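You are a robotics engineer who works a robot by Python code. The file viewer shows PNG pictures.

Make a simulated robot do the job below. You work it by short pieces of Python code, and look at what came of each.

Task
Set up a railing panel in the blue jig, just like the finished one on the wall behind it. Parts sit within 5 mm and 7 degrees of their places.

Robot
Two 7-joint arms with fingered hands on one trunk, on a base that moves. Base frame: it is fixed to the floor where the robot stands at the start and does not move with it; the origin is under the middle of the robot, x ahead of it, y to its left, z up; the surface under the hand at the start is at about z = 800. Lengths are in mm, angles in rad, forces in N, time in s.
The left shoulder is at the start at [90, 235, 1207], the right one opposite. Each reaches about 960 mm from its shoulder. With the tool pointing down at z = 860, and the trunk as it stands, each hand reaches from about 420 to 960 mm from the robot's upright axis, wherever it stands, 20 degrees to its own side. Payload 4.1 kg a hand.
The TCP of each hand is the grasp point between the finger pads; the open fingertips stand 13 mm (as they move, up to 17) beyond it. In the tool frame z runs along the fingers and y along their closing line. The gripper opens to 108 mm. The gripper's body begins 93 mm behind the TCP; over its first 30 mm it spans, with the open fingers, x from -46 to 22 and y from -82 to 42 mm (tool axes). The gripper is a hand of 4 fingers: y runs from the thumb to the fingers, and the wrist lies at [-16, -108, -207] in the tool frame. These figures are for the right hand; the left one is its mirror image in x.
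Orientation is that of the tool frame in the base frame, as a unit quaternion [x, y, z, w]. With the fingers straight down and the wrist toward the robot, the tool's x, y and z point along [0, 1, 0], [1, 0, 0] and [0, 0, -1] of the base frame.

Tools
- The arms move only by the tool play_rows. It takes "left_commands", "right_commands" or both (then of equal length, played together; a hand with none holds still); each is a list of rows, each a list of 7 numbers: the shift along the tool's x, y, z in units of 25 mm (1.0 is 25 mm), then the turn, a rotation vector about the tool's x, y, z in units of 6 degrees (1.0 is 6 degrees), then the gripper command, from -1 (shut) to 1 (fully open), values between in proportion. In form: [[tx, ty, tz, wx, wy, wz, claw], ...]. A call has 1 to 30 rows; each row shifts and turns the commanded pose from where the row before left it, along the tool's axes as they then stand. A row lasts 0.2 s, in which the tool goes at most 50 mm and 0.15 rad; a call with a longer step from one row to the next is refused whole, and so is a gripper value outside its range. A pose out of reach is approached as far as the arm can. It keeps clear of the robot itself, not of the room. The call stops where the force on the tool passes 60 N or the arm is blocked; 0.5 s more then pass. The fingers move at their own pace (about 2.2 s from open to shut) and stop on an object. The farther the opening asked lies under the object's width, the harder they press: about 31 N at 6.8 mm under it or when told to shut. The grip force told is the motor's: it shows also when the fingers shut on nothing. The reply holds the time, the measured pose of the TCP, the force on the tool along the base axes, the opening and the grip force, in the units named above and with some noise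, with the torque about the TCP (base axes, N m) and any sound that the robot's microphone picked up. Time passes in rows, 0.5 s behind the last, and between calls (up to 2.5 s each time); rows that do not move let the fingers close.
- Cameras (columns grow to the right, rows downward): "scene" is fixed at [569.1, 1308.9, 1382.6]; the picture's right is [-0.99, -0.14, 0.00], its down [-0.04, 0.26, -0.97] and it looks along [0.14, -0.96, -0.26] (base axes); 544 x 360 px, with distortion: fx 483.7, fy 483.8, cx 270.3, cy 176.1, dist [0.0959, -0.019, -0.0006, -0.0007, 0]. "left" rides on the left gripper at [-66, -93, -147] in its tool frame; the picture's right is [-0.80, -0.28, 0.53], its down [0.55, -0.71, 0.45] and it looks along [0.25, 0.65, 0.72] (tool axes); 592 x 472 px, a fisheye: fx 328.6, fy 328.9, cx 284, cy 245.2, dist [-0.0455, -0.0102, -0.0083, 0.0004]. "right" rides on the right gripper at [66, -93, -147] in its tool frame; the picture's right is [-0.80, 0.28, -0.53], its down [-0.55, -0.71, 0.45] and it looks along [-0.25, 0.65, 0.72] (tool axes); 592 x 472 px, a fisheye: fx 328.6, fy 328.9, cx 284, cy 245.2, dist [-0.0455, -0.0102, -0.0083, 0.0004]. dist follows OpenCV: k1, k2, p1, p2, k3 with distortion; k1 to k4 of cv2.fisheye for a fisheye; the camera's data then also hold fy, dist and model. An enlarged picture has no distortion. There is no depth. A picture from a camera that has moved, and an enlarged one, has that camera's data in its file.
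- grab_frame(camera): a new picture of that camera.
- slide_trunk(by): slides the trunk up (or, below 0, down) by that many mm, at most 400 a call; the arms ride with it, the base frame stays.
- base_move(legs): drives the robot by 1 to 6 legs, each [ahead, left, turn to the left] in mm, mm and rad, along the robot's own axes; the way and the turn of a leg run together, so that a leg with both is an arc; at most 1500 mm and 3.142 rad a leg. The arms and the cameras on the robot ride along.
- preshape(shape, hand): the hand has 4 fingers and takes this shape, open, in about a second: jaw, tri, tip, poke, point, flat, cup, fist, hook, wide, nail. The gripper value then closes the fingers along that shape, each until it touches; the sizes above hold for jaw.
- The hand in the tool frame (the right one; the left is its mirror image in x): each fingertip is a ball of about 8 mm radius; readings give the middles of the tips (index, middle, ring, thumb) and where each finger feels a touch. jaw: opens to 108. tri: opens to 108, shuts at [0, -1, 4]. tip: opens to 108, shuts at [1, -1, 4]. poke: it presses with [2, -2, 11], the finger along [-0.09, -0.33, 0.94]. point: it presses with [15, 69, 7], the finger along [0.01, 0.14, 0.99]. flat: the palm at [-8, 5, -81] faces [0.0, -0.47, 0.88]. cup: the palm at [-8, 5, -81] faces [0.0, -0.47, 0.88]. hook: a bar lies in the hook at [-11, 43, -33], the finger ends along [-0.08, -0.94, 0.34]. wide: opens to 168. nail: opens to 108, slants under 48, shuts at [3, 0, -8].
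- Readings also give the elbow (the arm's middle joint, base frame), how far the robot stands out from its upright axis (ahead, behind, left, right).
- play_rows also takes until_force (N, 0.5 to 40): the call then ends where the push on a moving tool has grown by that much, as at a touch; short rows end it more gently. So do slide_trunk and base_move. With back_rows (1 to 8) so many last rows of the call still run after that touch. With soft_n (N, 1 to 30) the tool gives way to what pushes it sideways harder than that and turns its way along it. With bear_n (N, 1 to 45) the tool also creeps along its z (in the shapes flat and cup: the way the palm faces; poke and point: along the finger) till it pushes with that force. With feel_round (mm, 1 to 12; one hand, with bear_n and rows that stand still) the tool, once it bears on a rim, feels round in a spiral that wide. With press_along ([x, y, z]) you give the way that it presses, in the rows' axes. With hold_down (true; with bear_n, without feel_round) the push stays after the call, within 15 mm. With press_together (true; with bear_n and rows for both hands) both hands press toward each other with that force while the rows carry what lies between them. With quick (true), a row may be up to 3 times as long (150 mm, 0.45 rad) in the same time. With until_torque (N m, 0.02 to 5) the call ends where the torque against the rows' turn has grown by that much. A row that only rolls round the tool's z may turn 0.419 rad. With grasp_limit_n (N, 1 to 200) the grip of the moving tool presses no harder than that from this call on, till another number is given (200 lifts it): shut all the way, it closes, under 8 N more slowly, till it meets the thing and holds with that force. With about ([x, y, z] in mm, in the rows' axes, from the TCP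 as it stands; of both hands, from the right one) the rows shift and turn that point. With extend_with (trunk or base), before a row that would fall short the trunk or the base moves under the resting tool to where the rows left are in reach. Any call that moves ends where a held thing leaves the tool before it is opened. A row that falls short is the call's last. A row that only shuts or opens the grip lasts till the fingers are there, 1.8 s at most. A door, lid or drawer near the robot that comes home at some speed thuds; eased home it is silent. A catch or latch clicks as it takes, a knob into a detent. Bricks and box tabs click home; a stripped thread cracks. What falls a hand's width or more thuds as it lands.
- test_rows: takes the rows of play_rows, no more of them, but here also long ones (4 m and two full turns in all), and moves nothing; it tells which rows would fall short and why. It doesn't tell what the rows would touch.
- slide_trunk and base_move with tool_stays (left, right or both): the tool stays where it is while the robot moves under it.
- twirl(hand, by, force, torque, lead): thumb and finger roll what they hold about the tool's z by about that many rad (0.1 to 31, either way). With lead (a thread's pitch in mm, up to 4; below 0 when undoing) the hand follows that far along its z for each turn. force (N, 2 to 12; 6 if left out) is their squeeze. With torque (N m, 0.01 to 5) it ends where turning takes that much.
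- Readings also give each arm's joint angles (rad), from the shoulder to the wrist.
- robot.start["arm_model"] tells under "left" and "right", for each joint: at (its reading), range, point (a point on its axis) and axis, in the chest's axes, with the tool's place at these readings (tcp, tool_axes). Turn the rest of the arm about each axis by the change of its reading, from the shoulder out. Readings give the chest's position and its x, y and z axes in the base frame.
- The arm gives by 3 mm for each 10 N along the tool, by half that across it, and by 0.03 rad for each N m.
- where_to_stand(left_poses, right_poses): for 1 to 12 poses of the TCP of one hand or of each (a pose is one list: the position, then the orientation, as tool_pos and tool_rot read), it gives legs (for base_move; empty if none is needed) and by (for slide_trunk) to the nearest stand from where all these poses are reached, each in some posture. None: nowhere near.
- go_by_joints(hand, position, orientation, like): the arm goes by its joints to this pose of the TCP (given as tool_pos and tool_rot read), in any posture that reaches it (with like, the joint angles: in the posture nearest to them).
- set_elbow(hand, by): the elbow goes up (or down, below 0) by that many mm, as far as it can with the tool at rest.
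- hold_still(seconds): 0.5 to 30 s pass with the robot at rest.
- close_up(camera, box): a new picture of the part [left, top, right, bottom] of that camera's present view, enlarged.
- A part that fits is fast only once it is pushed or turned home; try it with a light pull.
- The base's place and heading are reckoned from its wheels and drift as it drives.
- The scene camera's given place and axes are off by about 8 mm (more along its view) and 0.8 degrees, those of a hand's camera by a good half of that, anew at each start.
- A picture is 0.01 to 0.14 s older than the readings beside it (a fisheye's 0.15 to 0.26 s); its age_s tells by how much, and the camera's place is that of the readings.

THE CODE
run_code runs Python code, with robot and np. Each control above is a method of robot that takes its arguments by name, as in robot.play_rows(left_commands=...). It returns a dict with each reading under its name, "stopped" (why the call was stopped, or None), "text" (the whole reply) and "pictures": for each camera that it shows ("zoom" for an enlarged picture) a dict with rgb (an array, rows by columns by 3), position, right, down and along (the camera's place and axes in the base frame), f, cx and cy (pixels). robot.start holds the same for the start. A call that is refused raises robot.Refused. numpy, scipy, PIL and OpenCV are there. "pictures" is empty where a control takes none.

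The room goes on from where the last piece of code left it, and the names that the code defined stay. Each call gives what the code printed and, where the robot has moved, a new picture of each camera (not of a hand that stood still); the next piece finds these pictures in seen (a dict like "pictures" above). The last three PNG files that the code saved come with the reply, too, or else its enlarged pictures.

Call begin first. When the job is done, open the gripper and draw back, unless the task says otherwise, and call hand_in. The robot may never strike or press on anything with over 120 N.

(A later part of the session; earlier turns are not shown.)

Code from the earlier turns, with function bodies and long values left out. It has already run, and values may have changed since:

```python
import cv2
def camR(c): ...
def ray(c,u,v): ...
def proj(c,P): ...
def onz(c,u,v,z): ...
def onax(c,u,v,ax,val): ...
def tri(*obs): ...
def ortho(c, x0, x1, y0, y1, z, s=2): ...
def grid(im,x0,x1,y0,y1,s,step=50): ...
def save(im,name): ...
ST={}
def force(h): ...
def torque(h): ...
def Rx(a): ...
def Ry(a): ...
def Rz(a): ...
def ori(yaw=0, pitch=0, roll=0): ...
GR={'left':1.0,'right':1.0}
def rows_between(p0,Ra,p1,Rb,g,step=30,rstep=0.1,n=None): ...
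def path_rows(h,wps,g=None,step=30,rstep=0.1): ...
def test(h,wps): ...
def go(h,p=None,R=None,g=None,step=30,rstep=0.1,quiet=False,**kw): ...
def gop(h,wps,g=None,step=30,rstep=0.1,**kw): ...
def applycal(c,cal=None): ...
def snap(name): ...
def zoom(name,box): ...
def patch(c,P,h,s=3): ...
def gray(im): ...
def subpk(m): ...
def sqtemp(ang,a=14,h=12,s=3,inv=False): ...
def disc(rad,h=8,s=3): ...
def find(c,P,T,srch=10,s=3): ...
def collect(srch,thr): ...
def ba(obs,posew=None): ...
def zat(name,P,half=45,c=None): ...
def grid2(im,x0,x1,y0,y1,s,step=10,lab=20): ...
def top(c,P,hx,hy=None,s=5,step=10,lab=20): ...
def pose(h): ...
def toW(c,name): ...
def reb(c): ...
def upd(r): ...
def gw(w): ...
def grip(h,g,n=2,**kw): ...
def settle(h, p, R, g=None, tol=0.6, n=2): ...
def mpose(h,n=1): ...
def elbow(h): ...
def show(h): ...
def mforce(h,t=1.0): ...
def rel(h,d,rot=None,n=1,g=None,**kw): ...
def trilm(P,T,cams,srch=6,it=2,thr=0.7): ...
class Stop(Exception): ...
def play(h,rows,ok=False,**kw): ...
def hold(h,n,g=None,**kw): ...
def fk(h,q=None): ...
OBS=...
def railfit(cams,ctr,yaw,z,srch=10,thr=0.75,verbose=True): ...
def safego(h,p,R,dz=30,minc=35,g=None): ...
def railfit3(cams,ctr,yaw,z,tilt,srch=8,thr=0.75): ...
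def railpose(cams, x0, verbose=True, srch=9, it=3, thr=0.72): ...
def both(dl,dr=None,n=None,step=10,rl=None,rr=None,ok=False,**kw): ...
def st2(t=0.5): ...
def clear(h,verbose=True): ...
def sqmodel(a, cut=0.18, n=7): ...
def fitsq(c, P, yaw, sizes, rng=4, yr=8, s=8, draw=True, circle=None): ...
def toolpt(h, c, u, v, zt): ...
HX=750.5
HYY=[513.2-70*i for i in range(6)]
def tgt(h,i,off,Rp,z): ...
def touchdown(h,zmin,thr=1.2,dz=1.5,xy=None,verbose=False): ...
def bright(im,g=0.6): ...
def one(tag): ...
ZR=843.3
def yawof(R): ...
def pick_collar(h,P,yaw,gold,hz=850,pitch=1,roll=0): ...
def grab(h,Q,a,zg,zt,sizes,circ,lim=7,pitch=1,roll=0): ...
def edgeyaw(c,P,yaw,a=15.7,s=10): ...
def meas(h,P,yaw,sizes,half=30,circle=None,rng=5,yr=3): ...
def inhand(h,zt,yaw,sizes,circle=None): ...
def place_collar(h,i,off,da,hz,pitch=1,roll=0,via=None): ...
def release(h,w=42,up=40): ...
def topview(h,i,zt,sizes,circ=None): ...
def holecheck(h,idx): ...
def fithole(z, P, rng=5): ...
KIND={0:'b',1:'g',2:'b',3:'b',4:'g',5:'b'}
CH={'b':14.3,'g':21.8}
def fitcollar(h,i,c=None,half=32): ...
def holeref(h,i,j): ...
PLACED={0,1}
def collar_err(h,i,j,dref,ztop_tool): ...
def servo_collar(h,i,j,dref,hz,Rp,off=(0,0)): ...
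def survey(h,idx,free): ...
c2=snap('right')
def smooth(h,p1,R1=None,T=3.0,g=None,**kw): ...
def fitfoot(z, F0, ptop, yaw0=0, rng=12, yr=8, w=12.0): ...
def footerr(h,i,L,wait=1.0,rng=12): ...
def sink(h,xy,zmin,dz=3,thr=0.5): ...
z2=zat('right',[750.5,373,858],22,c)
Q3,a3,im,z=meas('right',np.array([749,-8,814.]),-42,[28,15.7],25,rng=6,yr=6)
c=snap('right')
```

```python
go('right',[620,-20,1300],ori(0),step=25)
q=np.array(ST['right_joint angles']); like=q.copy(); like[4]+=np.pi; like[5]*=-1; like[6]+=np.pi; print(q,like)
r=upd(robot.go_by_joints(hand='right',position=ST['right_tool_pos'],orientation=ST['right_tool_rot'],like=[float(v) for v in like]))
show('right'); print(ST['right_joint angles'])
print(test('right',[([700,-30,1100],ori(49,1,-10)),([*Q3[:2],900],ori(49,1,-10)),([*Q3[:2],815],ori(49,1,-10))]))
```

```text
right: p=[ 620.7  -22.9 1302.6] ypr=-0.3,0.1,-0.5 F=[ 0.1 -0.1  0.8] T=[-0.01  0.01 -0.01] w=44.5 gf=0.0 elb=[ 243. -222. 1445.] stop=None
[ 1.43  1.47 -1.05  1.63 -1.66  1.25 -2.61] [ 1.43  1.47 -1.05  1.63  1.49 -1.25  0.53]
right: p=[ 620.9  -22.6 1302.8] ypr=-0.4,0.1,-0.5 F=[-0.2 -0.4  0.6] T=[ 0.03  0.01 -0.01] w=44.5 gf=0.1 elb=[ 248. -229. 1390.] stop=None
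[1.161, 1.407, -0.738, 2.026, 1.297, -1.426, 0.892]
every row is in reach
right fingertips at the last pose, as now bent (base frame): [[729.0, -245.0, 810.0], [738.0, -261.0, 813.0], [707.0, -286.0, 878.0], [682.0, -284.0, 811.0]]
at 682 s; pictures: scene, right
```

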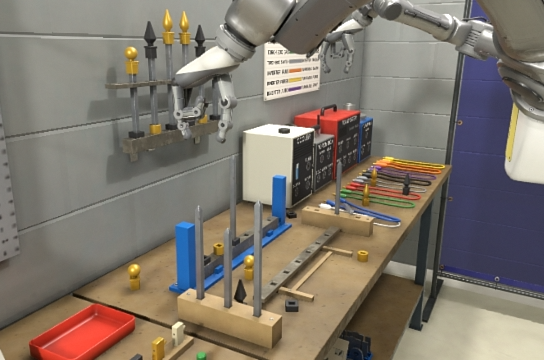

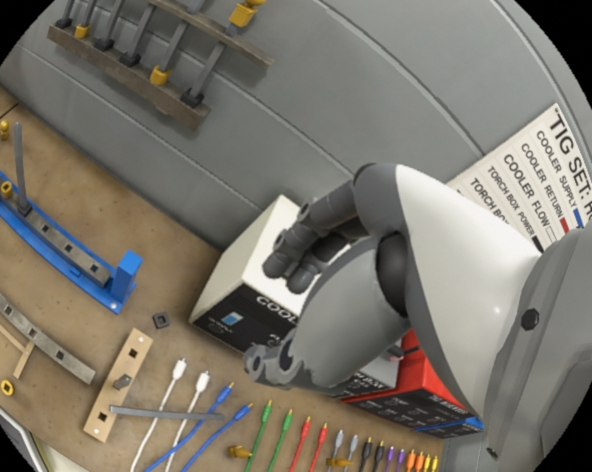

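```python
def fitedges(z,P0,segs,rng=6,step=0.25,mask=None):
    im=z['rgb']; f=cv2.GaussianBlur(np.log(im.astype(np.float32)+12),(0,0),1.6)
    gx=cv2.Sobel(f,cv2.CV_32F,1,0); gy=cv2.Sobel(f,cv2.CV_32F,0,1); P0=np.array(P0,float)
    A=[];B=[]
    for a,b,n in segs:
        a=np.array(a,float);b=np.array(b,float)
        for t in np.linspace(0.08,0.92,n): A.append(a+(b-a)*t); B.append(a+(b-a)*(t+0.02))
    A=np.array(A);B=np.array(B); a=proj(z,A+P0); n=(proj(z,B+P0)-a)[:,::-1]*[1,-1]; n/=np.linalg.norm(n,axis=1)[:,None]
    ax=proj(z,A+P0+[1,0,0])-a; ay=proj(z,A+P0+[0,1,0])-a
    g=np.arange(-rng,rng+.01,step); DX,DY=[v.ravel() for v in np.meshgrid(g,g)]
    u=a[None]+DX[:,None,None]*ax[None]+DY[:,None,None]*ay[None]
    j=np.clip(np.round(u[...,0]).astype(int),0,im.shape[1]-1); i=np.clip(np.round(u[...,1]).astype(int),0,im.shape[0]-1)
    gg=gx[i,j]*n[None,:,0,None]+gy[i,j]*n[None,:,1,None]; gt=-gx[i,j]*n[None,:,1,None]+gy[i,j]*n[None,:,0,None]
    sc=np.sqrt(np.clip(np.linalg.norm(gg,axis=2)-0.5*np.linalg.norm(gt,axis=2),0,0.8)).mean(1); k=sc.argmax()
    out=bright(im).copy()
    for q in u[k]: cv2.circle(out,(int(round(q[0])),int(round(q[1]))),1,(255,0,0),-1)
    return P0+[DX[k],DY[k],0],sc[k],out
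def tipsegs(cam,P,yaw=0):
    v=Rz(-yaw)@(cam-np.array(P)); sx,sy=np.sign(v[0]),np.sign(v[1]); T=lambda a,b:np.array([a*sx*1.5,b*sy*1.5,0]); Bz=lambda a,b,z=-9.5:np.array([a*sx*5.9,b*sy*5.9,z])
    S=[(T(1,1),Bz(1,1),8),(T(1,-1),Bz(1,-1),6),(T(-1,1),Bz(-1,1),6),(Bz(1,-1),Bz(1,-1,-35),10),(Bz(-1,1),Bz(-1,1,-35),10),(Bz(1,1),Bz(1,1,-35),4)]
    if abs(v[0])/v[2]<0.5: S.append((Bz(-1,1),Bz(-1,-1),10))
    else: S.append((T(-1,1),T(-1,-1),5))
    if abs(v[1])/v[2]<0.5: S.append((Bz(1,-1),Bz(-1,-1),10))
    else: S.append((T(1,-1),T(-1,-1),5))
    return [(Rz(yaw)@a,Rz(yaw)@b,n) for a,b,n in S]
def fittip(h,P,rng=6,c=None,half=38):
    c=snap(h) if c is None else c; z=zat(h,np.array(P)-[0,0,8],half,c); return fitedges(z,P,tipsegs(z['position'],P),rng)
upd(robot.preshape(shape='tip',hand='right')); GR['right']=1
go('right',[610,-10,1110],ori(0),step=25,g=gw(34)); upd(robot.hold_still(seconds=0.5))
T1,s1,im1=fittip('right',[580,12,1023.5]); print(T1,s1)
go('right',[581,11,1052],ori(0),step=10); upd(robot.hold_still(seconds=0.5))
T2,s2,im2=fittip('right',[580,12,1023.5]); print(T2,s2)
save(np.hstack([im1,im2]),'a.png')
```

```text
right: p=[ 608.7   -8.8 1109.3] ypr=-0.3,-0.1,-0.2 F=[-0.5 -0.4  0. ] T=[ 0.01  0.   -0.01] w=32.8 gf=0.1 elb=[ 231. -240. 1307.] stop=None
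[ 580.5   11.5 1023.5] 0.7030564799783803
right: p=[ 580.1    8.7 1052.7] ypr=0.2,0.2,0.0 F=[-0.7  0.2  0.7] T=[ 0.02 -0.02 -0.01] w=32.8 gf=0.1 elb=[ 219. -241. 1268.] stop=None
[ 581.25   11.5  1023.5 ] 0.801667222895115
at 687 s; pictures: scene, right, a.png
```

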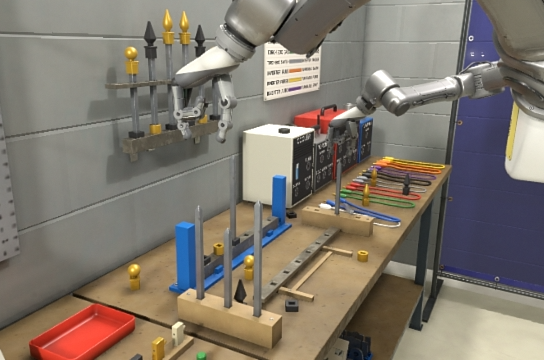

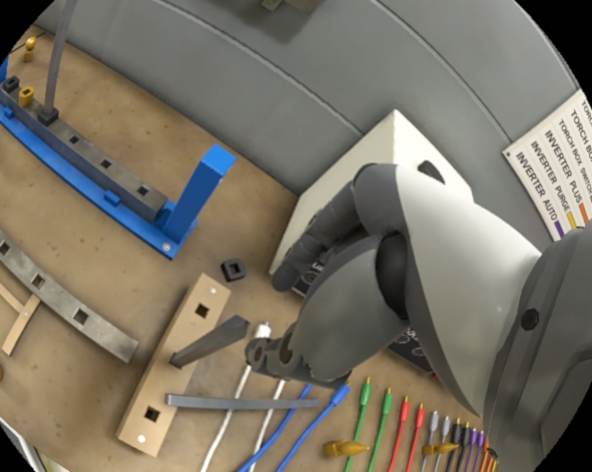

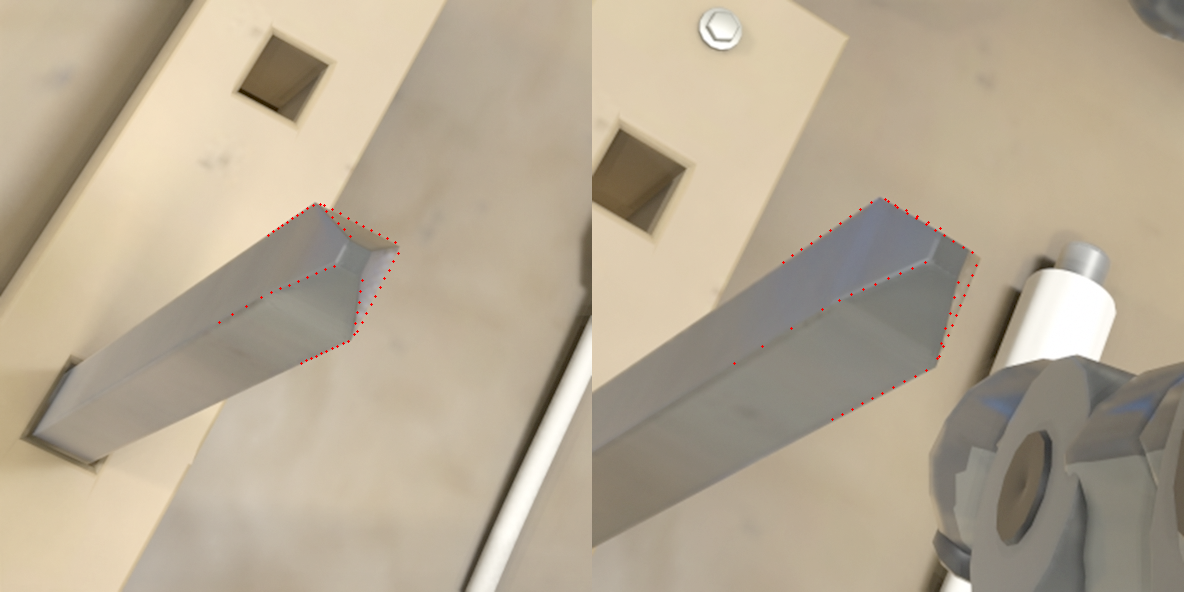

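```python
def pinch_picket(h,T,yaw=0):
    sg=1 if h=='right' else -1; Rg=ori(yaw); Pg=np.array(T)+Rg@np.array([-0.7*sg,0.9,30.5])
    go(h,Pg,Rg,step=10,quiet=True); settle(h,Pg,Rg,n=3,tol=0.9); show(h); clear(h)
    hold(h,8,-1,grasp_limit_n=14); zg=pose(h)[0][2]; print(ST[h+'_width'],ST.get(h+'_touch'))
    rel(h,[0,0,15],n=4); F=mforce(h,3); print('F',F.round(1),ST[h+'_width'],ST.get(h+'_touch'))
    p,R=pose(h); c=snap(h); P=p+[0,0,T[2]-zg]; z=zat(h,p+[0,0,10],55,c)
    v=Rz(-yaw)@(c['position']-P); sx,sy=np.sign(v[0]),np.sign(v[1]); Bz=lambda a,b,zz=-9.5:Rz(yaw)@np.array([a*sx*5.9,b*sy*5.9,zz]); Tp=lambda a,b:Rz(yaw)@np.array([a*sx*1.5,b*sy*1.5,0])
    Q,sc,im=fitedges(z,P,[(Bz(-1,1),Bz(-1,1,-70),20),(Bz(1,1),Bz(1,1,-30),8),(Tp(1,1),Bz(1,1),8),(Tp(-1,1),Bz(-1,1),8)],rng=5)
    print('tip in tool',(R.T@(Q-p)).round(1),round(sc,2)); return zg,im
zg,im=pinch_picket('right',[581,11.5,1023.5]); save(im,'a.png')
```

```text
right: p=[581.7  11.2 993.3] ypr=0.3,-0.1,0.1 F=[-0.3 -0.3  0.6] T=[-0.02  0.02  0.03] w=32.8 gf=0.2 elb=[ 218. -235. 1229.] stop=None
   clear right [(32, 'palm', 'R2'), (103, 'wrist', 'R2'), (131, 'cam', 'R2')]
8.8 [[0.6, 5.7, 3.8], None, None, [0.7, -5.4, 3.9]]
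F [ 0.3 -0.1 -2.2] 8.8 [[0.1, 5.0, 4.2], None, None, [0.7, -6.2, 3.1]]
tip in tool [  1.    1.5 -31.3] 0.68
at 699 s; pictures: scene, right, a.png
```

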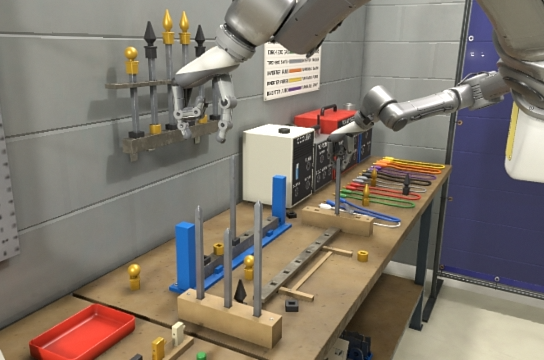

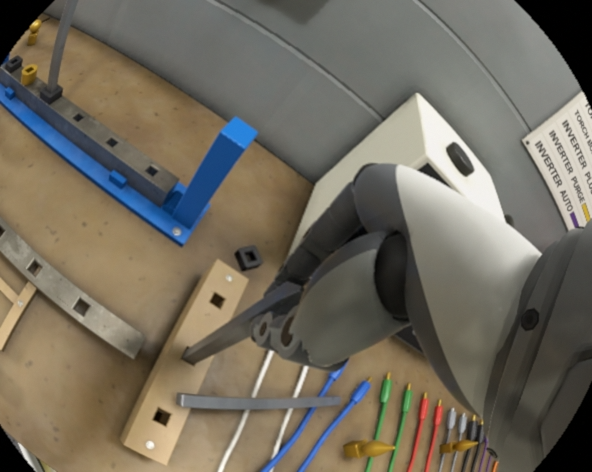

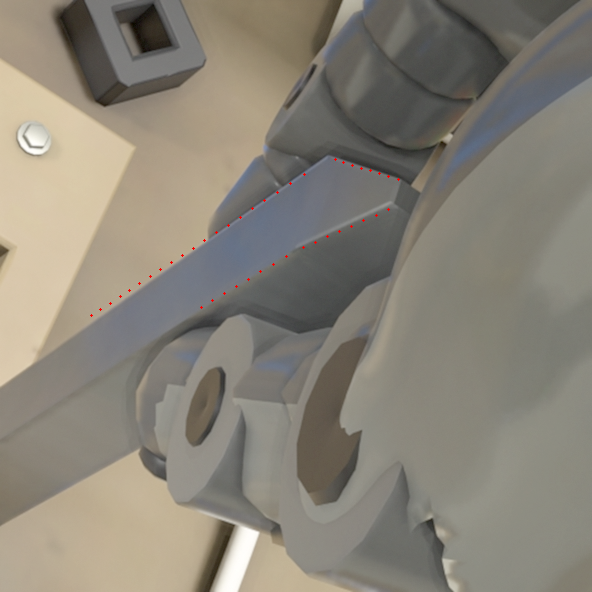

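```python
LP=zg-805.5; del OBS['R2']
t=test('right',[([581,11,1090],ori(0)),([660,300,1090],ori(0)),([670,513,1090],ori(0)),([752,513,1070],ori(0,1.5)),([752,513,990],ori(0,1.5))]); print(t)
if t.startswith('every'):
    smooth('right',[581.7,11.2,1090],ori(0),T=3)
    print(mforce('right',1),ST.get('right_touch'))
    smooth('right',[660,300,1090],ori(0),T=5); clear('right')
    smooth('right',[670,513,1090],ori(0),T=4); clear('right')
    smooth('right',[752,512,LP+857.6+20],ori(0,1.2),T=3); clear('right')
    e,hg,a,gap,im=footerr('right',0,LP,1.5); save(im,'a.png')
```

```text
every row is in reach
right fingertips at the last pose, as now bent (base frame): [[889.0, 223.0, 989.0], [871.0, 218.0, 1055.0], [863.0, 202.0, 1063.0], [868.0, 230.0, 989.0]]
[ 0.22  0.12 -2.34] [[1.0, 6.4, 3.7], None, None, [1.6, -4.8, 2.7]]
   clear right [(121, 'palm', 'P2'), (196, 'wrist', 'P2'), (200, 'cam', 'P2')]
   clear right [(138, 'palm', 'P2'), (150, 'cam', 'L3'), (160, 'palm', 'L1')]
   clear right [(93, 'palm', 'P2'), (141, 'wrist', 'P2'), (144, 'cam', 'L1')]
  foot err [ 0.7 -1.7] hang [ 1.4 -2.5] yaw 0.9 sc 0.79 gap 19.0 collar [ 3.3 -3.3] Fz -2.39
at 719 s; pictures: scene, right, a.png
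```

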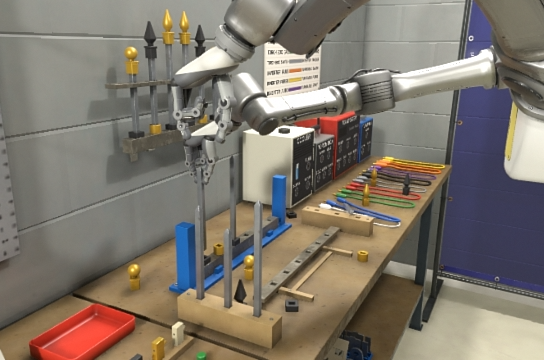

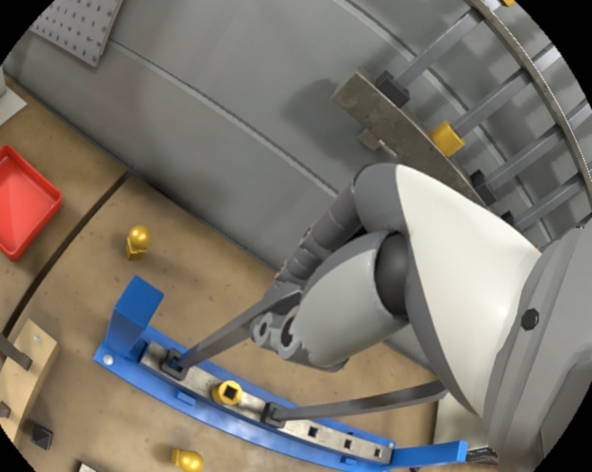

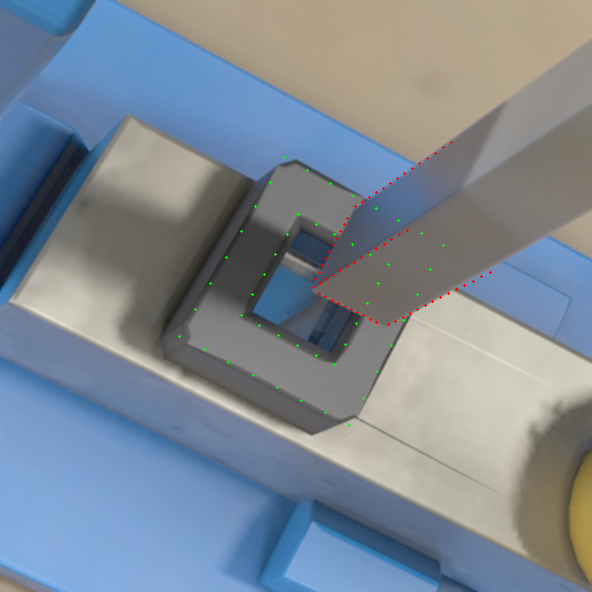

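```python
def footerr(h,i,L,wait=1.0,rng=12,pred=None,yaw0=0):
    upd(robot.hold_still(seconds=wait)); p,R=pose(h); c=snap(h); F0=p-[0,0,L]
    Pc=np.array([HX,HYY[i],ZR+CH[KIND[i]]]); z=zat(h,(F0+Pc)/2 if F0[2]-Pc[2]<40 else F0,26,c)
    Fs=F0 if pred is None else np.array([*(p+R@pred)[:2],F0[2]])
    Fp,a,sc,im=fitfoot(z,Fs,p,rng=rng,yaw0=yaw0,yr=8 if pred is None else 0)
    C,ac,_=fitsq(z,Pc,0,[28,15.7] if KIND[i]=='b' else [15.7],rng=6,yr=3,circle=None if KIND[i]=='b' else 28.6)
    M=np.vstack([sqmodel(15.7,0,6)[0],sqmodel(28,0,8)[0] if KIND[i]=='b' else 14.3*np.stack([np.cos(np.arange(24)*np.pi/12),np.sin(np.arange(24)*np.pi/12)],1)])
    for q in proj(z,np.c_[M@Rz(ac)[:2,:2].T+C[:2],np.full(len(M),C[2])]): cv2.circle(im,(int(round(q[0])),int(round(q[1]))),1,(0,255,0),-1)
    e=(Fp-C)[:2]; ep=(Fs-C)[:2]; print('  foot err',e.round(1),'pred',ep.round(1),'hang',(Fp-F0)[:2].round(1),'yaw',round(a,1),'sc',round(sc,2),'gap',round(F0[2]-Pc[2],1),'collar',(C-Pc)[:2].round(1),'Fz',ST[h+'_mean force'][2])
    return dict(e=e,ep=ep,tool=R.T@(Fp-p),yaw=a,gap=F0[2]-Pc[2],im=im,C=C,hang=(Fp-F0)[:2])
def aim(h,i,L,bias=(0,0)):
    m=footerr(h,i,L); rel(h,[*(-(m['e']-bias)),10-m['gap']],n=5,rot=[0,0,-m['yaw']] if abs(m['yaw'])>1.5 else None)
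    m=footerr(h,i,L,rng=5); tool=m['tool']; yw_=m['yaw']; e=m['e']; im0=m['im']
    for k in range(6):
        rel(h,[*(-(e-bias)*0.7),np.clip(3.5-m['gap'],-5,2)],n=3); m=footerr(h,i,L,0.7,rng=0.3,pred=tool,yaw0=yw_); e=m['ep']
        if np.abs(e-bias).max()<0.9 and m['gap']<5.5: break
    return m,np.hstack([im0,m['im']])
m,im=aim('right',0,LP,bias=np.array([-0.4,0.2])); save(im,'a.png')
```

```text
foot err [ 0.5 -1.6] pred [-0.7  0.8] hang [ 1.2 -2.4] yaw 0.2 sc 0.79 gap 19.0 collar [ 3.3 -3.3] Fz -2.5
  foot err [-0.7  0.6] pred [-2.2  2.7] hang [ 1.5 -2.1] yaw 1.6 sc 0.77 gap 9.5 collar [ 3.8 -2.6] Fz -2.17
  foot err [-2.   1.2] pred [-0.7  0.9] hang [ 0.2 -1.8] yaw 1.1 sc 0.65 gap 4.8 collar [ 3.3 -2.7] Fz -2.2
at 725 s; pictures: scene, right, a.png
```

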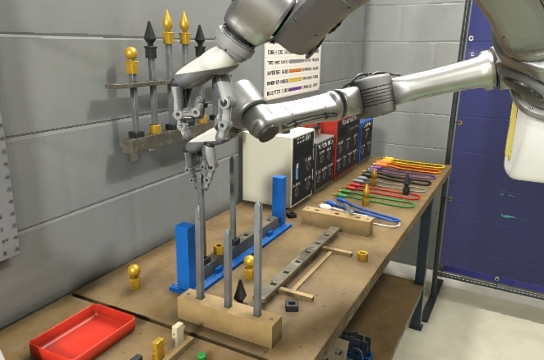

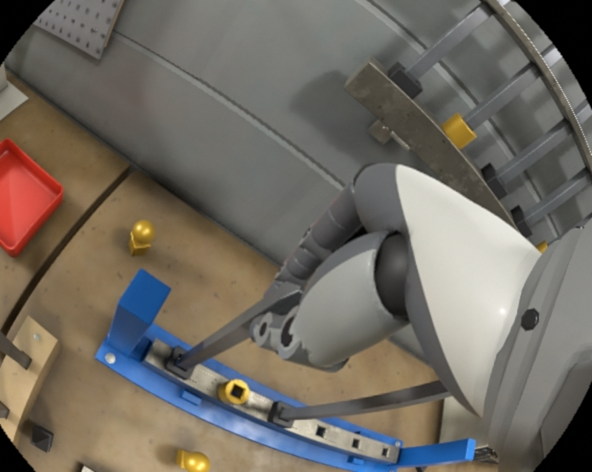

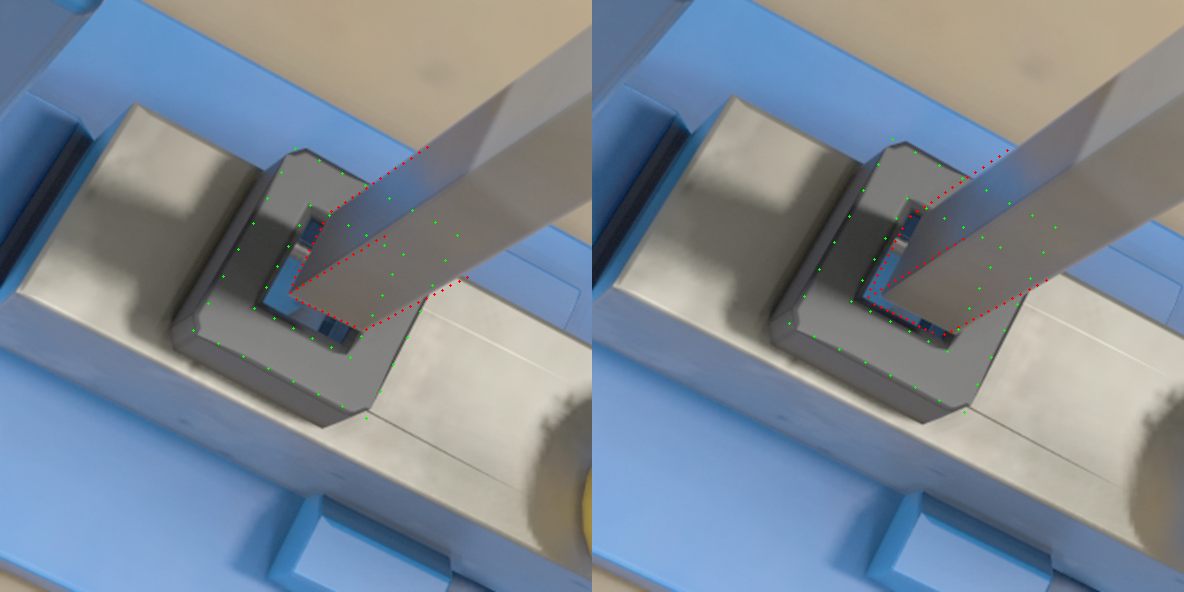

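```python
def fitfoot(z,F0,ptop,yaw0=0,rng=12,yr=8,w=11.7):
    im=z['rgb']; f=cv2.GaussianBlur(np.log(im.astype(np.float32)+12),(0,0),1.5)
    gx=cv2.Sobel(f,cv2.CV_32F,1,0); gy=cv2.Sobel(f,cv2.CV_32F,0,1); F0=np.array(F0,float)
    gm=np.sqrt(np.clip(np.sqrt((gx**2+gy**2).sum(2))-0.06,0,0.8))
    def model(F,yaw):
        up=np.array(ptop)-F; up/=np.linalg.norm(up); Rm=Rz(yaw)
        cs=[F+Rm@np.array([a,b,0])*w/2 for a,b in((1,1),(-1,1),(-1,-1),(1,-1))]; ns=[Rm@np.array(n_,float) for n_ in((0,1,0),(-1,0,0),(0,-1,0),(1,0,0))]
        vis=[(z['position']-F0)@ns[k]>6 for k in range(4)]; A=[];B=[];Wt=[];I=[]
        for k in range(4):
            e=cs[(k+1)%4]-cs[k]
            if vis[k]:
                for t in np.linspace(0.12,0.88,10): a=cs[k]+e*t+up*0.4; A.append(a); B.append(a+e*0.05); Wt.append(1.3)
                for t in np.linspace(0.2,0.8,4):
                    for u_ in (5,7,9,11,14,17): I.append(cs[k]+e*t+up*u_)
            if vis[k] or vis[k-1]:
                for t in np.linspace(2,60,18): A.append(cs[k]+up*t); B.append(cs[k]+up*(t+1)); Wt.append(0.3 if vis[k] and vis[k-1] else 1)
        a=proj(z,A); b=proj(z,B); n=(b-a)[:,::-1]*[1,-1]; n/=np.linalg.norm(n,axis=1)[:,None]; return np.vstack([a,proj(z,I)]),n,np.array(Wt)
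    def search(F,yaws,g):
        best=(-9,); DX,DY=[v.ravel() for v in np.meshgrid(g,g)]
        for yw_ in yaws:
            a,n,Wt=model(F,yw_); ax=model(F+[1,0,0],yw_)[0]; ay=model(F+[0,1,0],yw_)[0]; m=len(Wt)
            u=a[None]+DX[:,None,None]*(ax-a)[None]+DY[:,None,None]*(ay-a)[None]
            j=np.clip(np.round(u[...,0]).astype(int),0,im.shape[1]-1); i=np.clip(np.round(u[...,1]).astype(int),0,im.shape[0]-1)
            pen=gm[i[:,m:],j[:,m:]].mean(1); i=i[:,:m]; j=j[:,:m]
            gg=gx[i,j]*n[None,:,0,None]+gy[i,j]*n[None,:,1,None]; gt=-gx[i,j]*n[None,:,1,None]+gy[i,j]*n[None,:,0,None]
            sc=(np.sqrt(np.clip(np.linalg.norm(gg,axis=2)-0.5*np.linalg.norm(gt,axis=2),0,0.6))*Wt).sum(1)/Wt.sum()-0.7*pen; k=sc.argmax()
            if sc[k]>best[0]: best=(sc[k],F+[DX[k],DY[k],0],yw_)
        return best
    b=search(F0,np.arange(yaw0-yr,yaw0+yr+.1,4),np.arange(-rng,rng+.01,0.3)); b=search(b[1],np.arange(b[2]-3,b[2]+3.1,0.75),np.arange(-0.6,0.61,0.1))
    out=bright(im).copy(); a,n,Wt=model(b[1],b[2])
    for q in a[:len(Wt)]: cv2.circle(out,(int(round(q[0])),int(round(q[1]))),1,(255,0,0),-1)
    return b[1],b[2],b[0],out
ims=[]
for k in range(4):
    m=footerr('right',0,LP,0.5+0.17*k,rng=6); ims.append(cv2.resize(m['im'],(450,450)))
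save(np.hstack(ims),'a.png')
```

```text
foot err [-0.9 -0.2] pred [-2.3  3.1] hang [ 1.4 -3.3] yaw 0.8 sc 0.64 gap 4.8 collar [ 3.3 -2.7] Fz -2.55
  foot err [-0.7  0.8] pred [-2.1  3.1] hang [ 1.4 -2.3] yaw 0.8 sc 0.64 gap 4.8 collar [ 3.1 -2.7] Fz -2.55
  foot err [-0.8  0.2] pred [-2.3  3.2] hang [ 1.5 -3. ] yaw 1.5 sc 0.64 gap 4.8 collar [ 3.3 -2.8] Fz -2.44
  foot err [-0.9  0.4] pred [-2.3  3.2] hang [ 1.4 -2.8] yaw 0.0 sc 0.64 gap 4.8 collar [ 3.3 -2.8] Fz -2.18
at 728 s; pictures: scene, a.png
```

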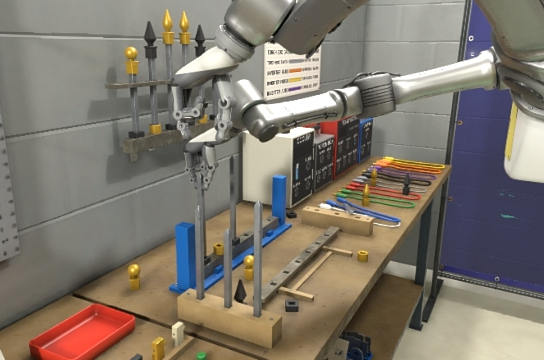

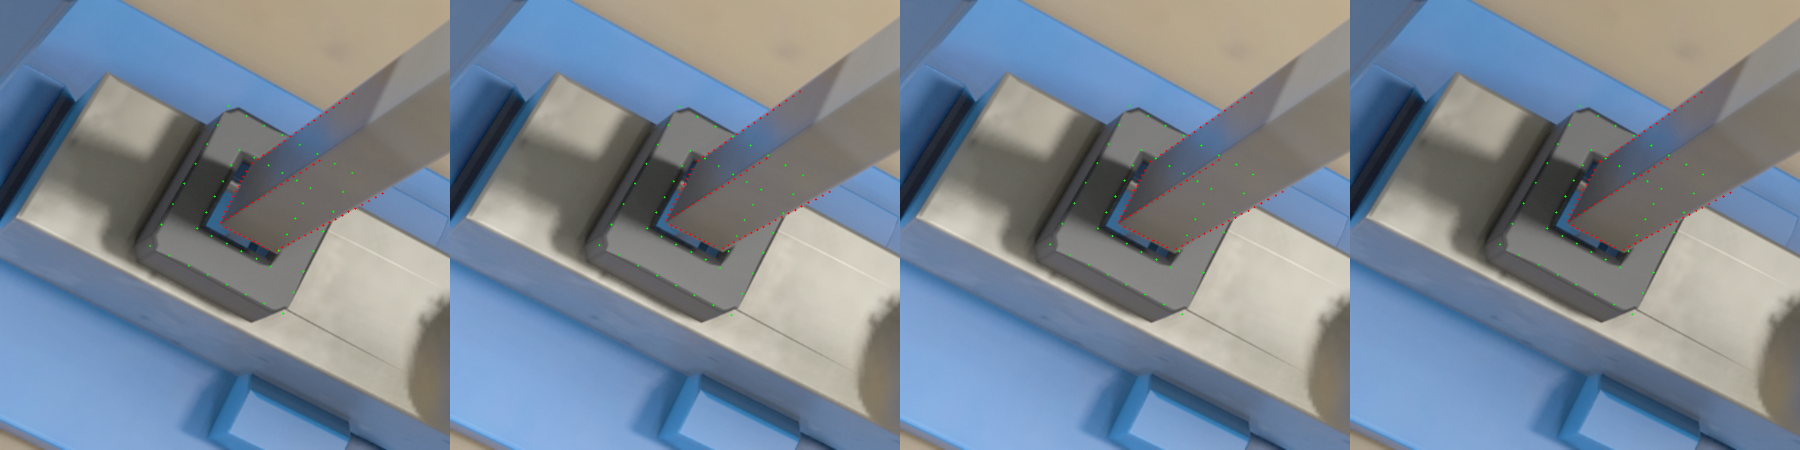

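```python
rel('right',[0.3,0,-8],n=3); F=mforce('right',0.5); print(pose('right')[0].round(1),F.round(1))
if F[2]<0:
    sink('right',[751,512],985,dz=3,thr=0.8)
print('foot z',pose('right')[0][2]-LP); clear('right')
m=footerr('right',0,LP+0,0.5,rng=6) if False else None
c=snap('right'); z=zat('right',[751,512,855],26,c); save(bright(z['rgb']),'a.png')
```

```text
[ 751.8  513.  1041.6] [-0.2  0.2 -2. ]
   [ 752.4  513.  1039. ] [ 0.   0.1 -2.5]
   [ 749.7  511.9 1037.2] [ 0.3  0.  -2.2]
   [ 752.4  511.4 1032.9] [ 0.1  0.2 -2.4]
   [ 752.4  512.2 1030.8] [ 0.3 -0.1 -2.2]
   [ 750.8  513.3 1026. ] [ 0.3  0.2 -2.4]
   [ 751.6  512.5 1025.1] [ 0.1 -0.3 -2.3]
   [ 752.   511.3 1021.2] [-0.3 -0.  -2.6]
   [ 749.7  512.1 1017.5] [ 0.3  0.  -2.4]
   [ 751.9  512.  1015.2] [ 0.   0.1 -2.8]
   [ 750.6  511.9 1011.7] [ 0.2 -0.1 -2.2]
   [ 750.6  510.6 1010.1] [ 0.2  0.2 -2.5]
   [ 750.6  513.1 1006.7] [ 0.3  0.1 -2.2]
   [ 750.8  511.9 1002.8] [-0.3  0.3 -2.3]
   [750.9 512.3 999.8] [-0.1  0.1 -2.2]
   [751.4 512.6 997.3] [-0.1  0.3 -2.4]
   [751.3 510.9 994.1] [ 0.   0.1 -0.1]
   [751.3 511.8 994.2] [0.1 0.2 5.7]
foot z 807.5
   clear right [(72, 'palm', 'P2'), (88, 'cam', 'L1'), (103, 'palm', 'postL')]
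at 751 s; pictures: scene, right, a.png
```

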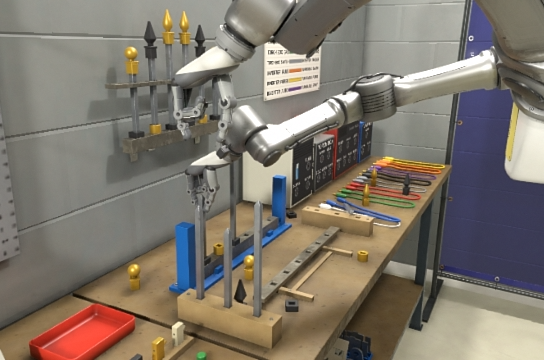

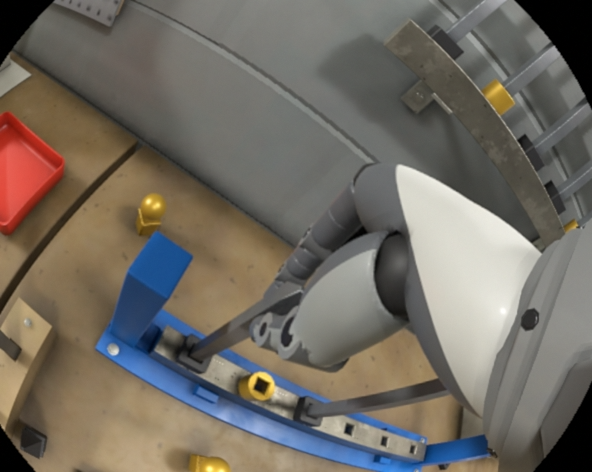

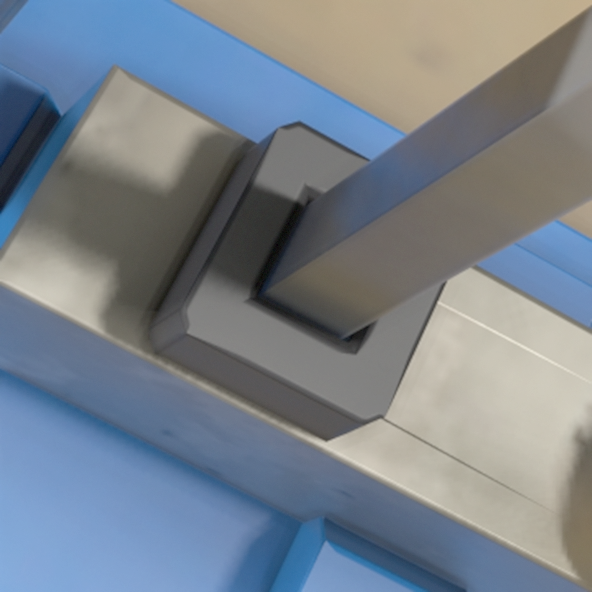

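```python
rel('right',[0,0,2.5]); hold('right',4,gw(36),ok=True); rel('right',[0,0,70],n=6)
OBS['P0']=(750.5,513,1026,8); PLACED.add(0)
OBS['cool1']=(800,-77,1060,17); OBS['cool2']=(800,-130,1060,17)
gop('right',[([660,500,1130],ori(0)),([640,150,1130],ori(20,0,-5)),([690,20,1100],ori(49,1,-11))],step=25,g=gw(44))
upd(robot.hold_still(seconds=0.5))
Q3,a3,im,z=meas('right',Q3,-41,[28,15.7],25,rng=6,yr=3); print(Q3,a3)
c=snap('right')
print('cooler top corner',tri((c,*proj(c,[783,-60,1050])[0]),(c2,*proj(c2,[783,-60,1050])[0])))
im=c['rgb'].copy()
for q in proj(c,[[783,-60,zz] for zz in range(810,1101,20)]): cv2.circle(im,(int(q[0]),int(q[1])),2,(255,0,0),-1)
save(im,'a.png')
```

```text
right: p=[ 689.7   17.6 1099.8] ypr=49.1,1.2,-11.1 F=[-0.9  0.6 -0.5] T=[-0.01 -0.   -0.03] w=44.4 gf=0.1 elb=[ 291. -205. 1365.] stop=None
[753.05  -8.3  814.  ] -40.4
cooler top corner (array([ 783.,  -60., 1050.]), array([0., 0.]))
at 763 s; pictures: scene, right, a.png
```

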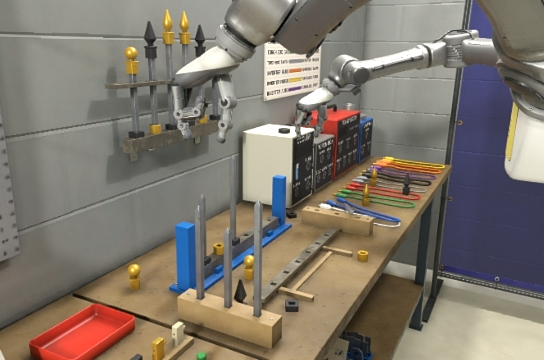

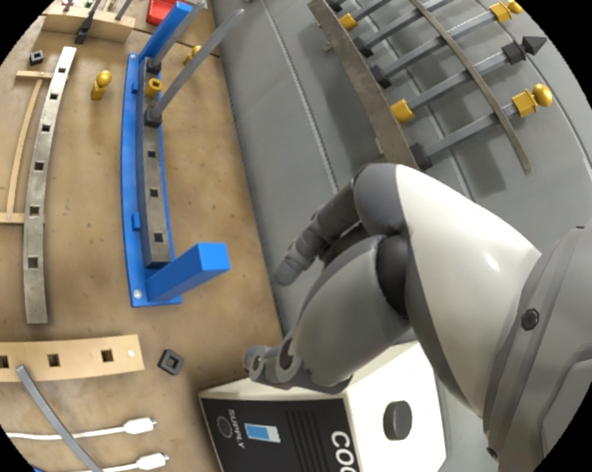

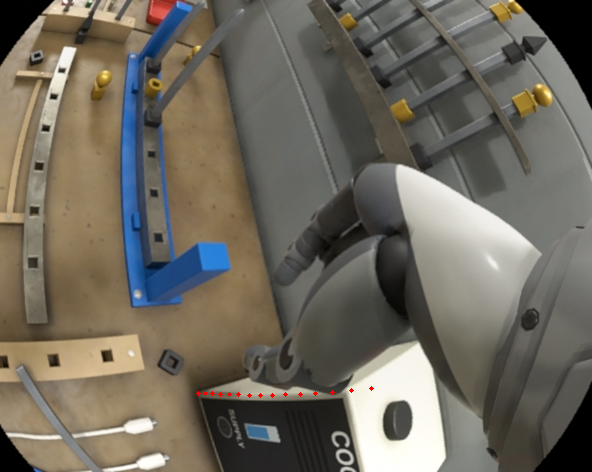

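```python
Rg=ori(49.4,1,-11)
go('right',[748,-3,1080],Rg,step=15)
r=go('right',[752,-7.5,865],Rg,step=5,until_force=5); clear('right')
if not r['stopped']:
    upd(robot.hold_still(seconds=0.5))
    Q,a,im,z=meas('right',Q3,-41,[28,15.7],45,rng=5,yr=3); print(Q,a); save(bright(im),'a.png')
```

```text
right: p=[ 748.5   -1.7 1081. ] ypr=49.1,1.1,-11.3 F=[ 0.8 -0.4 -0.1] T=[0.01 0.   0.02] w=44.4 gf=0.0 elb=[ 329. -180. 1346.] stop=None
right: p=[750.6  -5.4 867.3] ypr=49.6,0.9,-10.7 F=[-0.3  1.3  0.1] T=[0.   0.   0.03] w=44.4 gf=0.1 elb=[ 352. -125. 1225.] stop=None
   clear right [(28, 'palm', 'cool1'), (44, 'palm', 'postR'), (51, 'wrist', 'cool1')]
[752.25  -7.   814.  ] -40.3
at 776 s; pictures: scene, right, a.png
```

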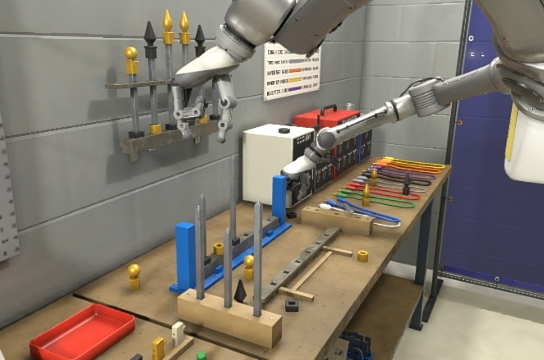

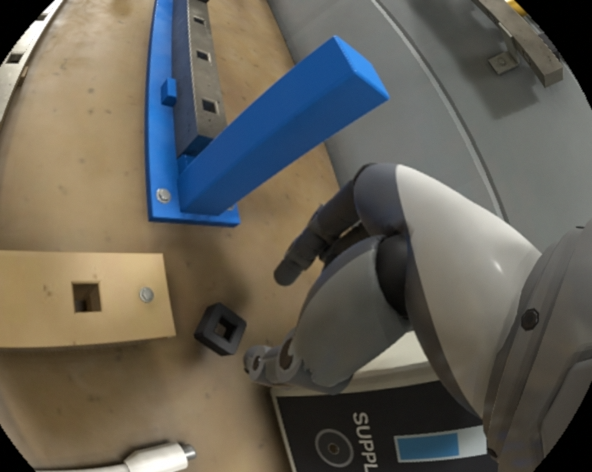

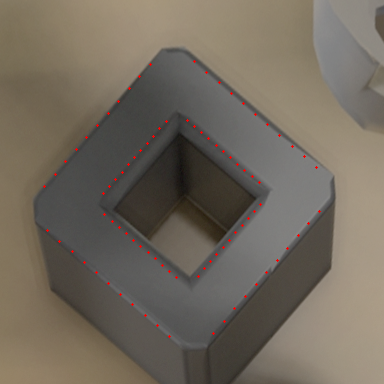

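```python
Qg=(Q+Q3)/2-(Rg@np.array([0,0,3.5]))*[1,1,0]
o,da,hz,im=grab('right',Qg,49.6,815.8,814,[28,15.7],None,lim=8,pitch=1,roll=-11); print(o,da,hz); save(im,'a.png')
```

```text
right: p=[751.5  -6.7 814. ] ypr=49.6,0.8,-10.9 F=[-0.  -0.2 -0.9] T=[-0.02 -0.02  0.02] w=44.4 gf=0.1 elb=[ 356.  -98. 1189.] stop=None
25.1 [[-0.2, 13.9, 3.5], None, None, [-1.2, -15.2, 3.2]]
F [-0.04  0.06 -0.62] 25.6 [[0.3, 14.4, 3.8], None, None, [-1.7, -15.1, 2.7]]
in hand [-0.1 -0.1  0. ] yaw 50.1 hand yaw 49.6
[-0.11 -0.09  0.04] 0.5185123936700649 14.299999999999955
at 784 s; pictures: scene, right, a.png
```

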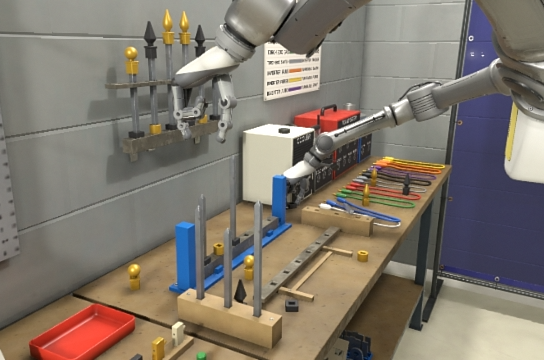

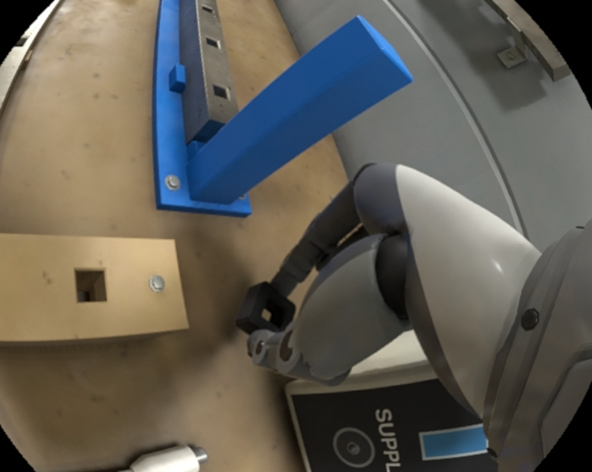

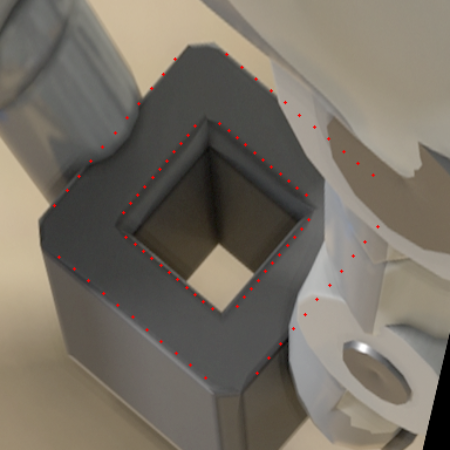

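```python
Rp=ori(-da,1,-11)
gop('right',[([745,-2,920],None),([665,-2,930],ori(35,1,-11)),([655,180,930],Rp),([745,175,925],Rp)],step=18); clear('right')
im=servo_collar('right',5,4,np.array([0,-70.]),hz,Rp,(0,0)); save(im,'a.png'); clear('right')
```

```text
right: p=[744.  177.1 922.8] ypr=-0.2,1.0,-11.1 F=[ 0.2  0.5 -1.4] T=[ 0.   -0.03  0.  ] w=25.4 gf=7.8 elb=[ 377.  -29. 1157.] stop=None
   clear right [(50, 'palm', 'postR'), (111, 'cam', 'P2'), (115, 'wrist', 'postR')]
   clear right [(15, 'palm', 'postR'), (76, 'wrist', 'postR'), (117, 'cam', 'P2')]
  err [-2.8  1.8] yaw 2.0 p [750.9 162.9 863.2] F [ 0.2 -0.  -1.6]
  err [ 0.7 -0.6] yaw 0.4 p [752.4 162.1 860.2] F [-0.4  0.8 -1.1]
  err [ 0.6 -0.8] yaw 0.8 p [753.1 161.6 860. ] F [-0.2  0.8 -0.3]
  err [ 0.4 -1. ] yaw 0.4 p [752.7 161.5 859.7] F [ 1.6 -0.2  2.1]
  err [-0.5  1.5] yaw 0.3 p [752.6 163.1 860.2] F [-0.6  0.3 -0.1]
  err [0.9 0.1] yaw 0.1 p [752.6 162.8 859.6] F [0.2 0.3 0.5]
  err [-0.  -0.6] yaw 0.7 p [752.8 163.3 859.8] F [0.6 0.6 0.2]
  err [-0.6 -0.4] yaw 0.3 p [752.  161.3 860. ] F [ 0.5 -0.2  4. ]
  final F [ 0.5 -0.4  4.2]
   clear right [(6, 'palm', 'postR'), (60, 'wrist', 'postR'), (115, 'cam', 'P2')]
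at 804 s; pictures: scene, right, a.png
```

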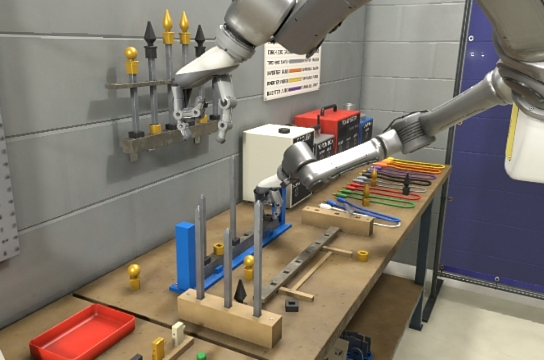

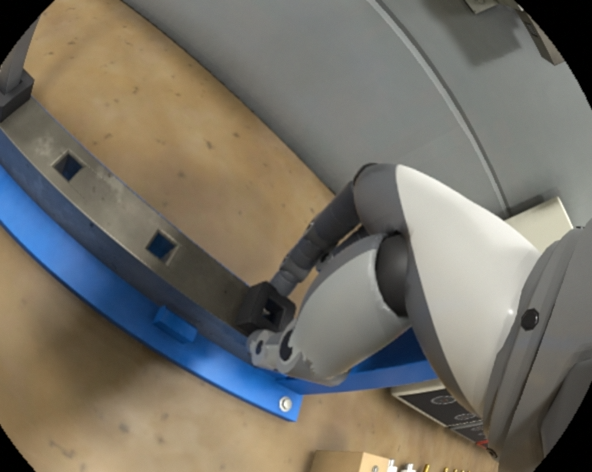

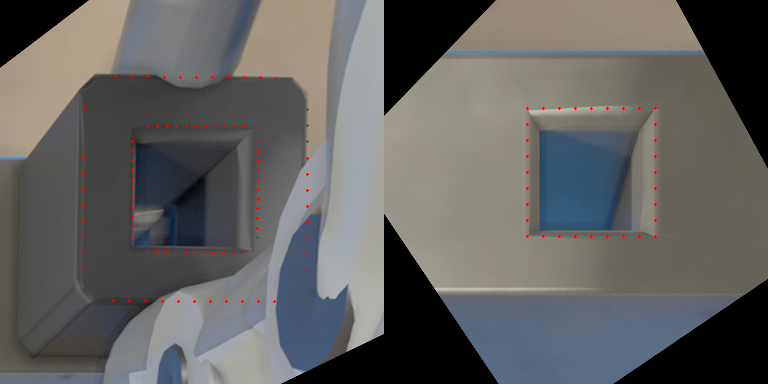

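```python
rel('right',[0,0,1]); release('right',44,50); PLACED.add(5)
gop('right',[([745,175,1000],ori(0,0,-5)),([780,150,1020],ori(0,-5))],step=15); upd(robot.hold_still(seconds=0.5))
survey('right',[5],[4,3])
go('right',[600,200,1000],ori(0),step=25,quiet=True)
upd(robot.preshape(shape='tri',hand='right')); GR['right']=1
go('right',[460,190,920],ori(0,1),step=25,g=gw(46)); upd(robot.hold_still(seconds=0.5))
Q,a,im,z=meas('right',np.array([433,204,821.5]),0,[15.7],35,28.6,rng=6,yr=8); print(Q,a); save(bright(im),'a.png')
```

```text
right: p=[ 780.4  150.3 1021.3] ypr=-0.1,-5.2,-0.6 F=[0.8 0.3 0.3] T=[ 0.05 -0.05 -0.01] w=44.0 gf=0.0 elb=[ 399.  -48. 1219.] stop=None
 hole 4 [ 1.5 -0.6]
 hole 3 [ 1.4 -0.6]
 collar 5 [ 0.9 -1.9]
right: p=[459.3 189.5 920.7] ypr=0.0,1.1,-0.2 F=[0.7 0.6 0. ] T=[ 0.01  0.   -0.02] w=46.4 gf=0.1 elb=[ 231. -143. 1094.] stop=None
[433.15 203.1  821.5 ] 4.3
at 816 s; pictures: scene, right, a.png
```

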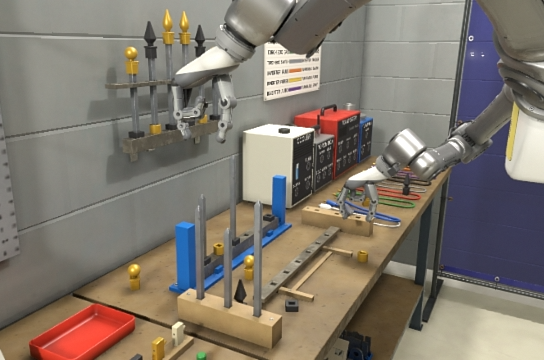

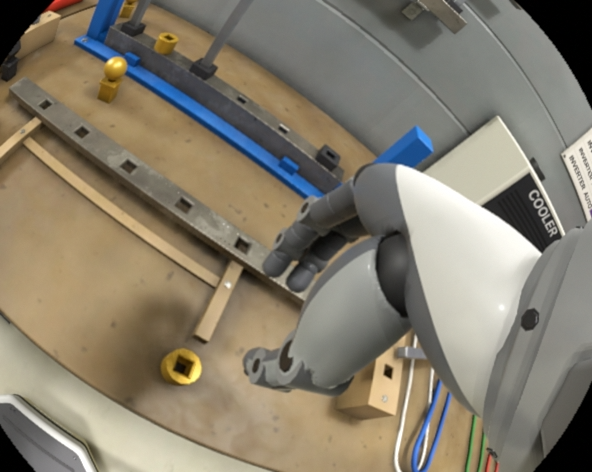

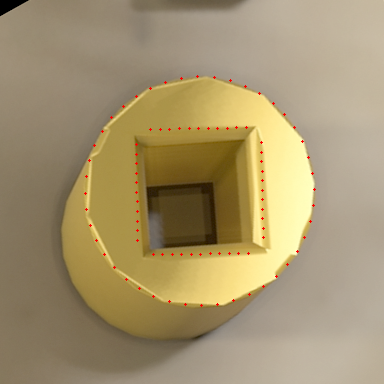

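```python
t=test('right',[([433,203,900],ori(94.3,1)),([433,203,816],ori(94.3,1))]); print(t)
if t.startswith('every'):
    go('right',[433,203,900],ori(94.3,1),step=20)
    Q2,a2,im=pick_collar('right',Q,94.3,True)
    if np.hypot(*(Q2-Q)[:2])<4:
        o,da,hz,im2=grab('right',(Q2+Q)/2,(a2+a+90)/2,817,821.5,[15.7],28.6,lim=6); print(o,da,hz); save(np.hstack([im,im2]),'a.png')
```

```text
every row is in reach
right fingertips at the last pose, as now bent (base frame): [[475.0, 71.0, 812.0], [492.0, 66.0, 812.0], [499.0, 22.0, 876.0], [470.0, 8.0, 812.0]]
right: p=[434.7 201.7 899.1] ypr=94.7,1.2,-0.2 F=[-0.2  0.  -1.1] T=[ 0.01  0.01 -0.03] w=47.0 gf=0.0 elb=[ 366. -137. 1349.] stop=None
   clear right [(237, 'palm', 'postR'), (238, 'wrist', 'postR'), (256, 'fore', 'postR')]
hover [432.8  204.25 821.5 ] 94.1
right: p=[433.7 202.4 817.8] ypr=94.1,1.2,-0.2 F=[-0.1 -0.   0.5] T=[0.05 0.01 0.02] w=47.0 gf=0.1 elb=[ 370. -123. 1276.] stop=None
22.6 [[7.1, 12.1, 4.5], [-6.3, 12.1, 3.1], None, [-1.1, -16.1, 4.1]]
F [-0.07  0.1  -1.08] 23.1 [[7.4, 12.2, 4.4], [-7.1, 11.4, 4.5], None, [-0.7, -15.9, 3.3]]
in hand [ 0.9 -0.1 -4.1] yaw 95.6 hand yaw 94.1
[ 0.85 -0.14 -4.07] 1.5095705153865424 17.699999999999932
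at 829 s; pictures: scene, right, a.png
```

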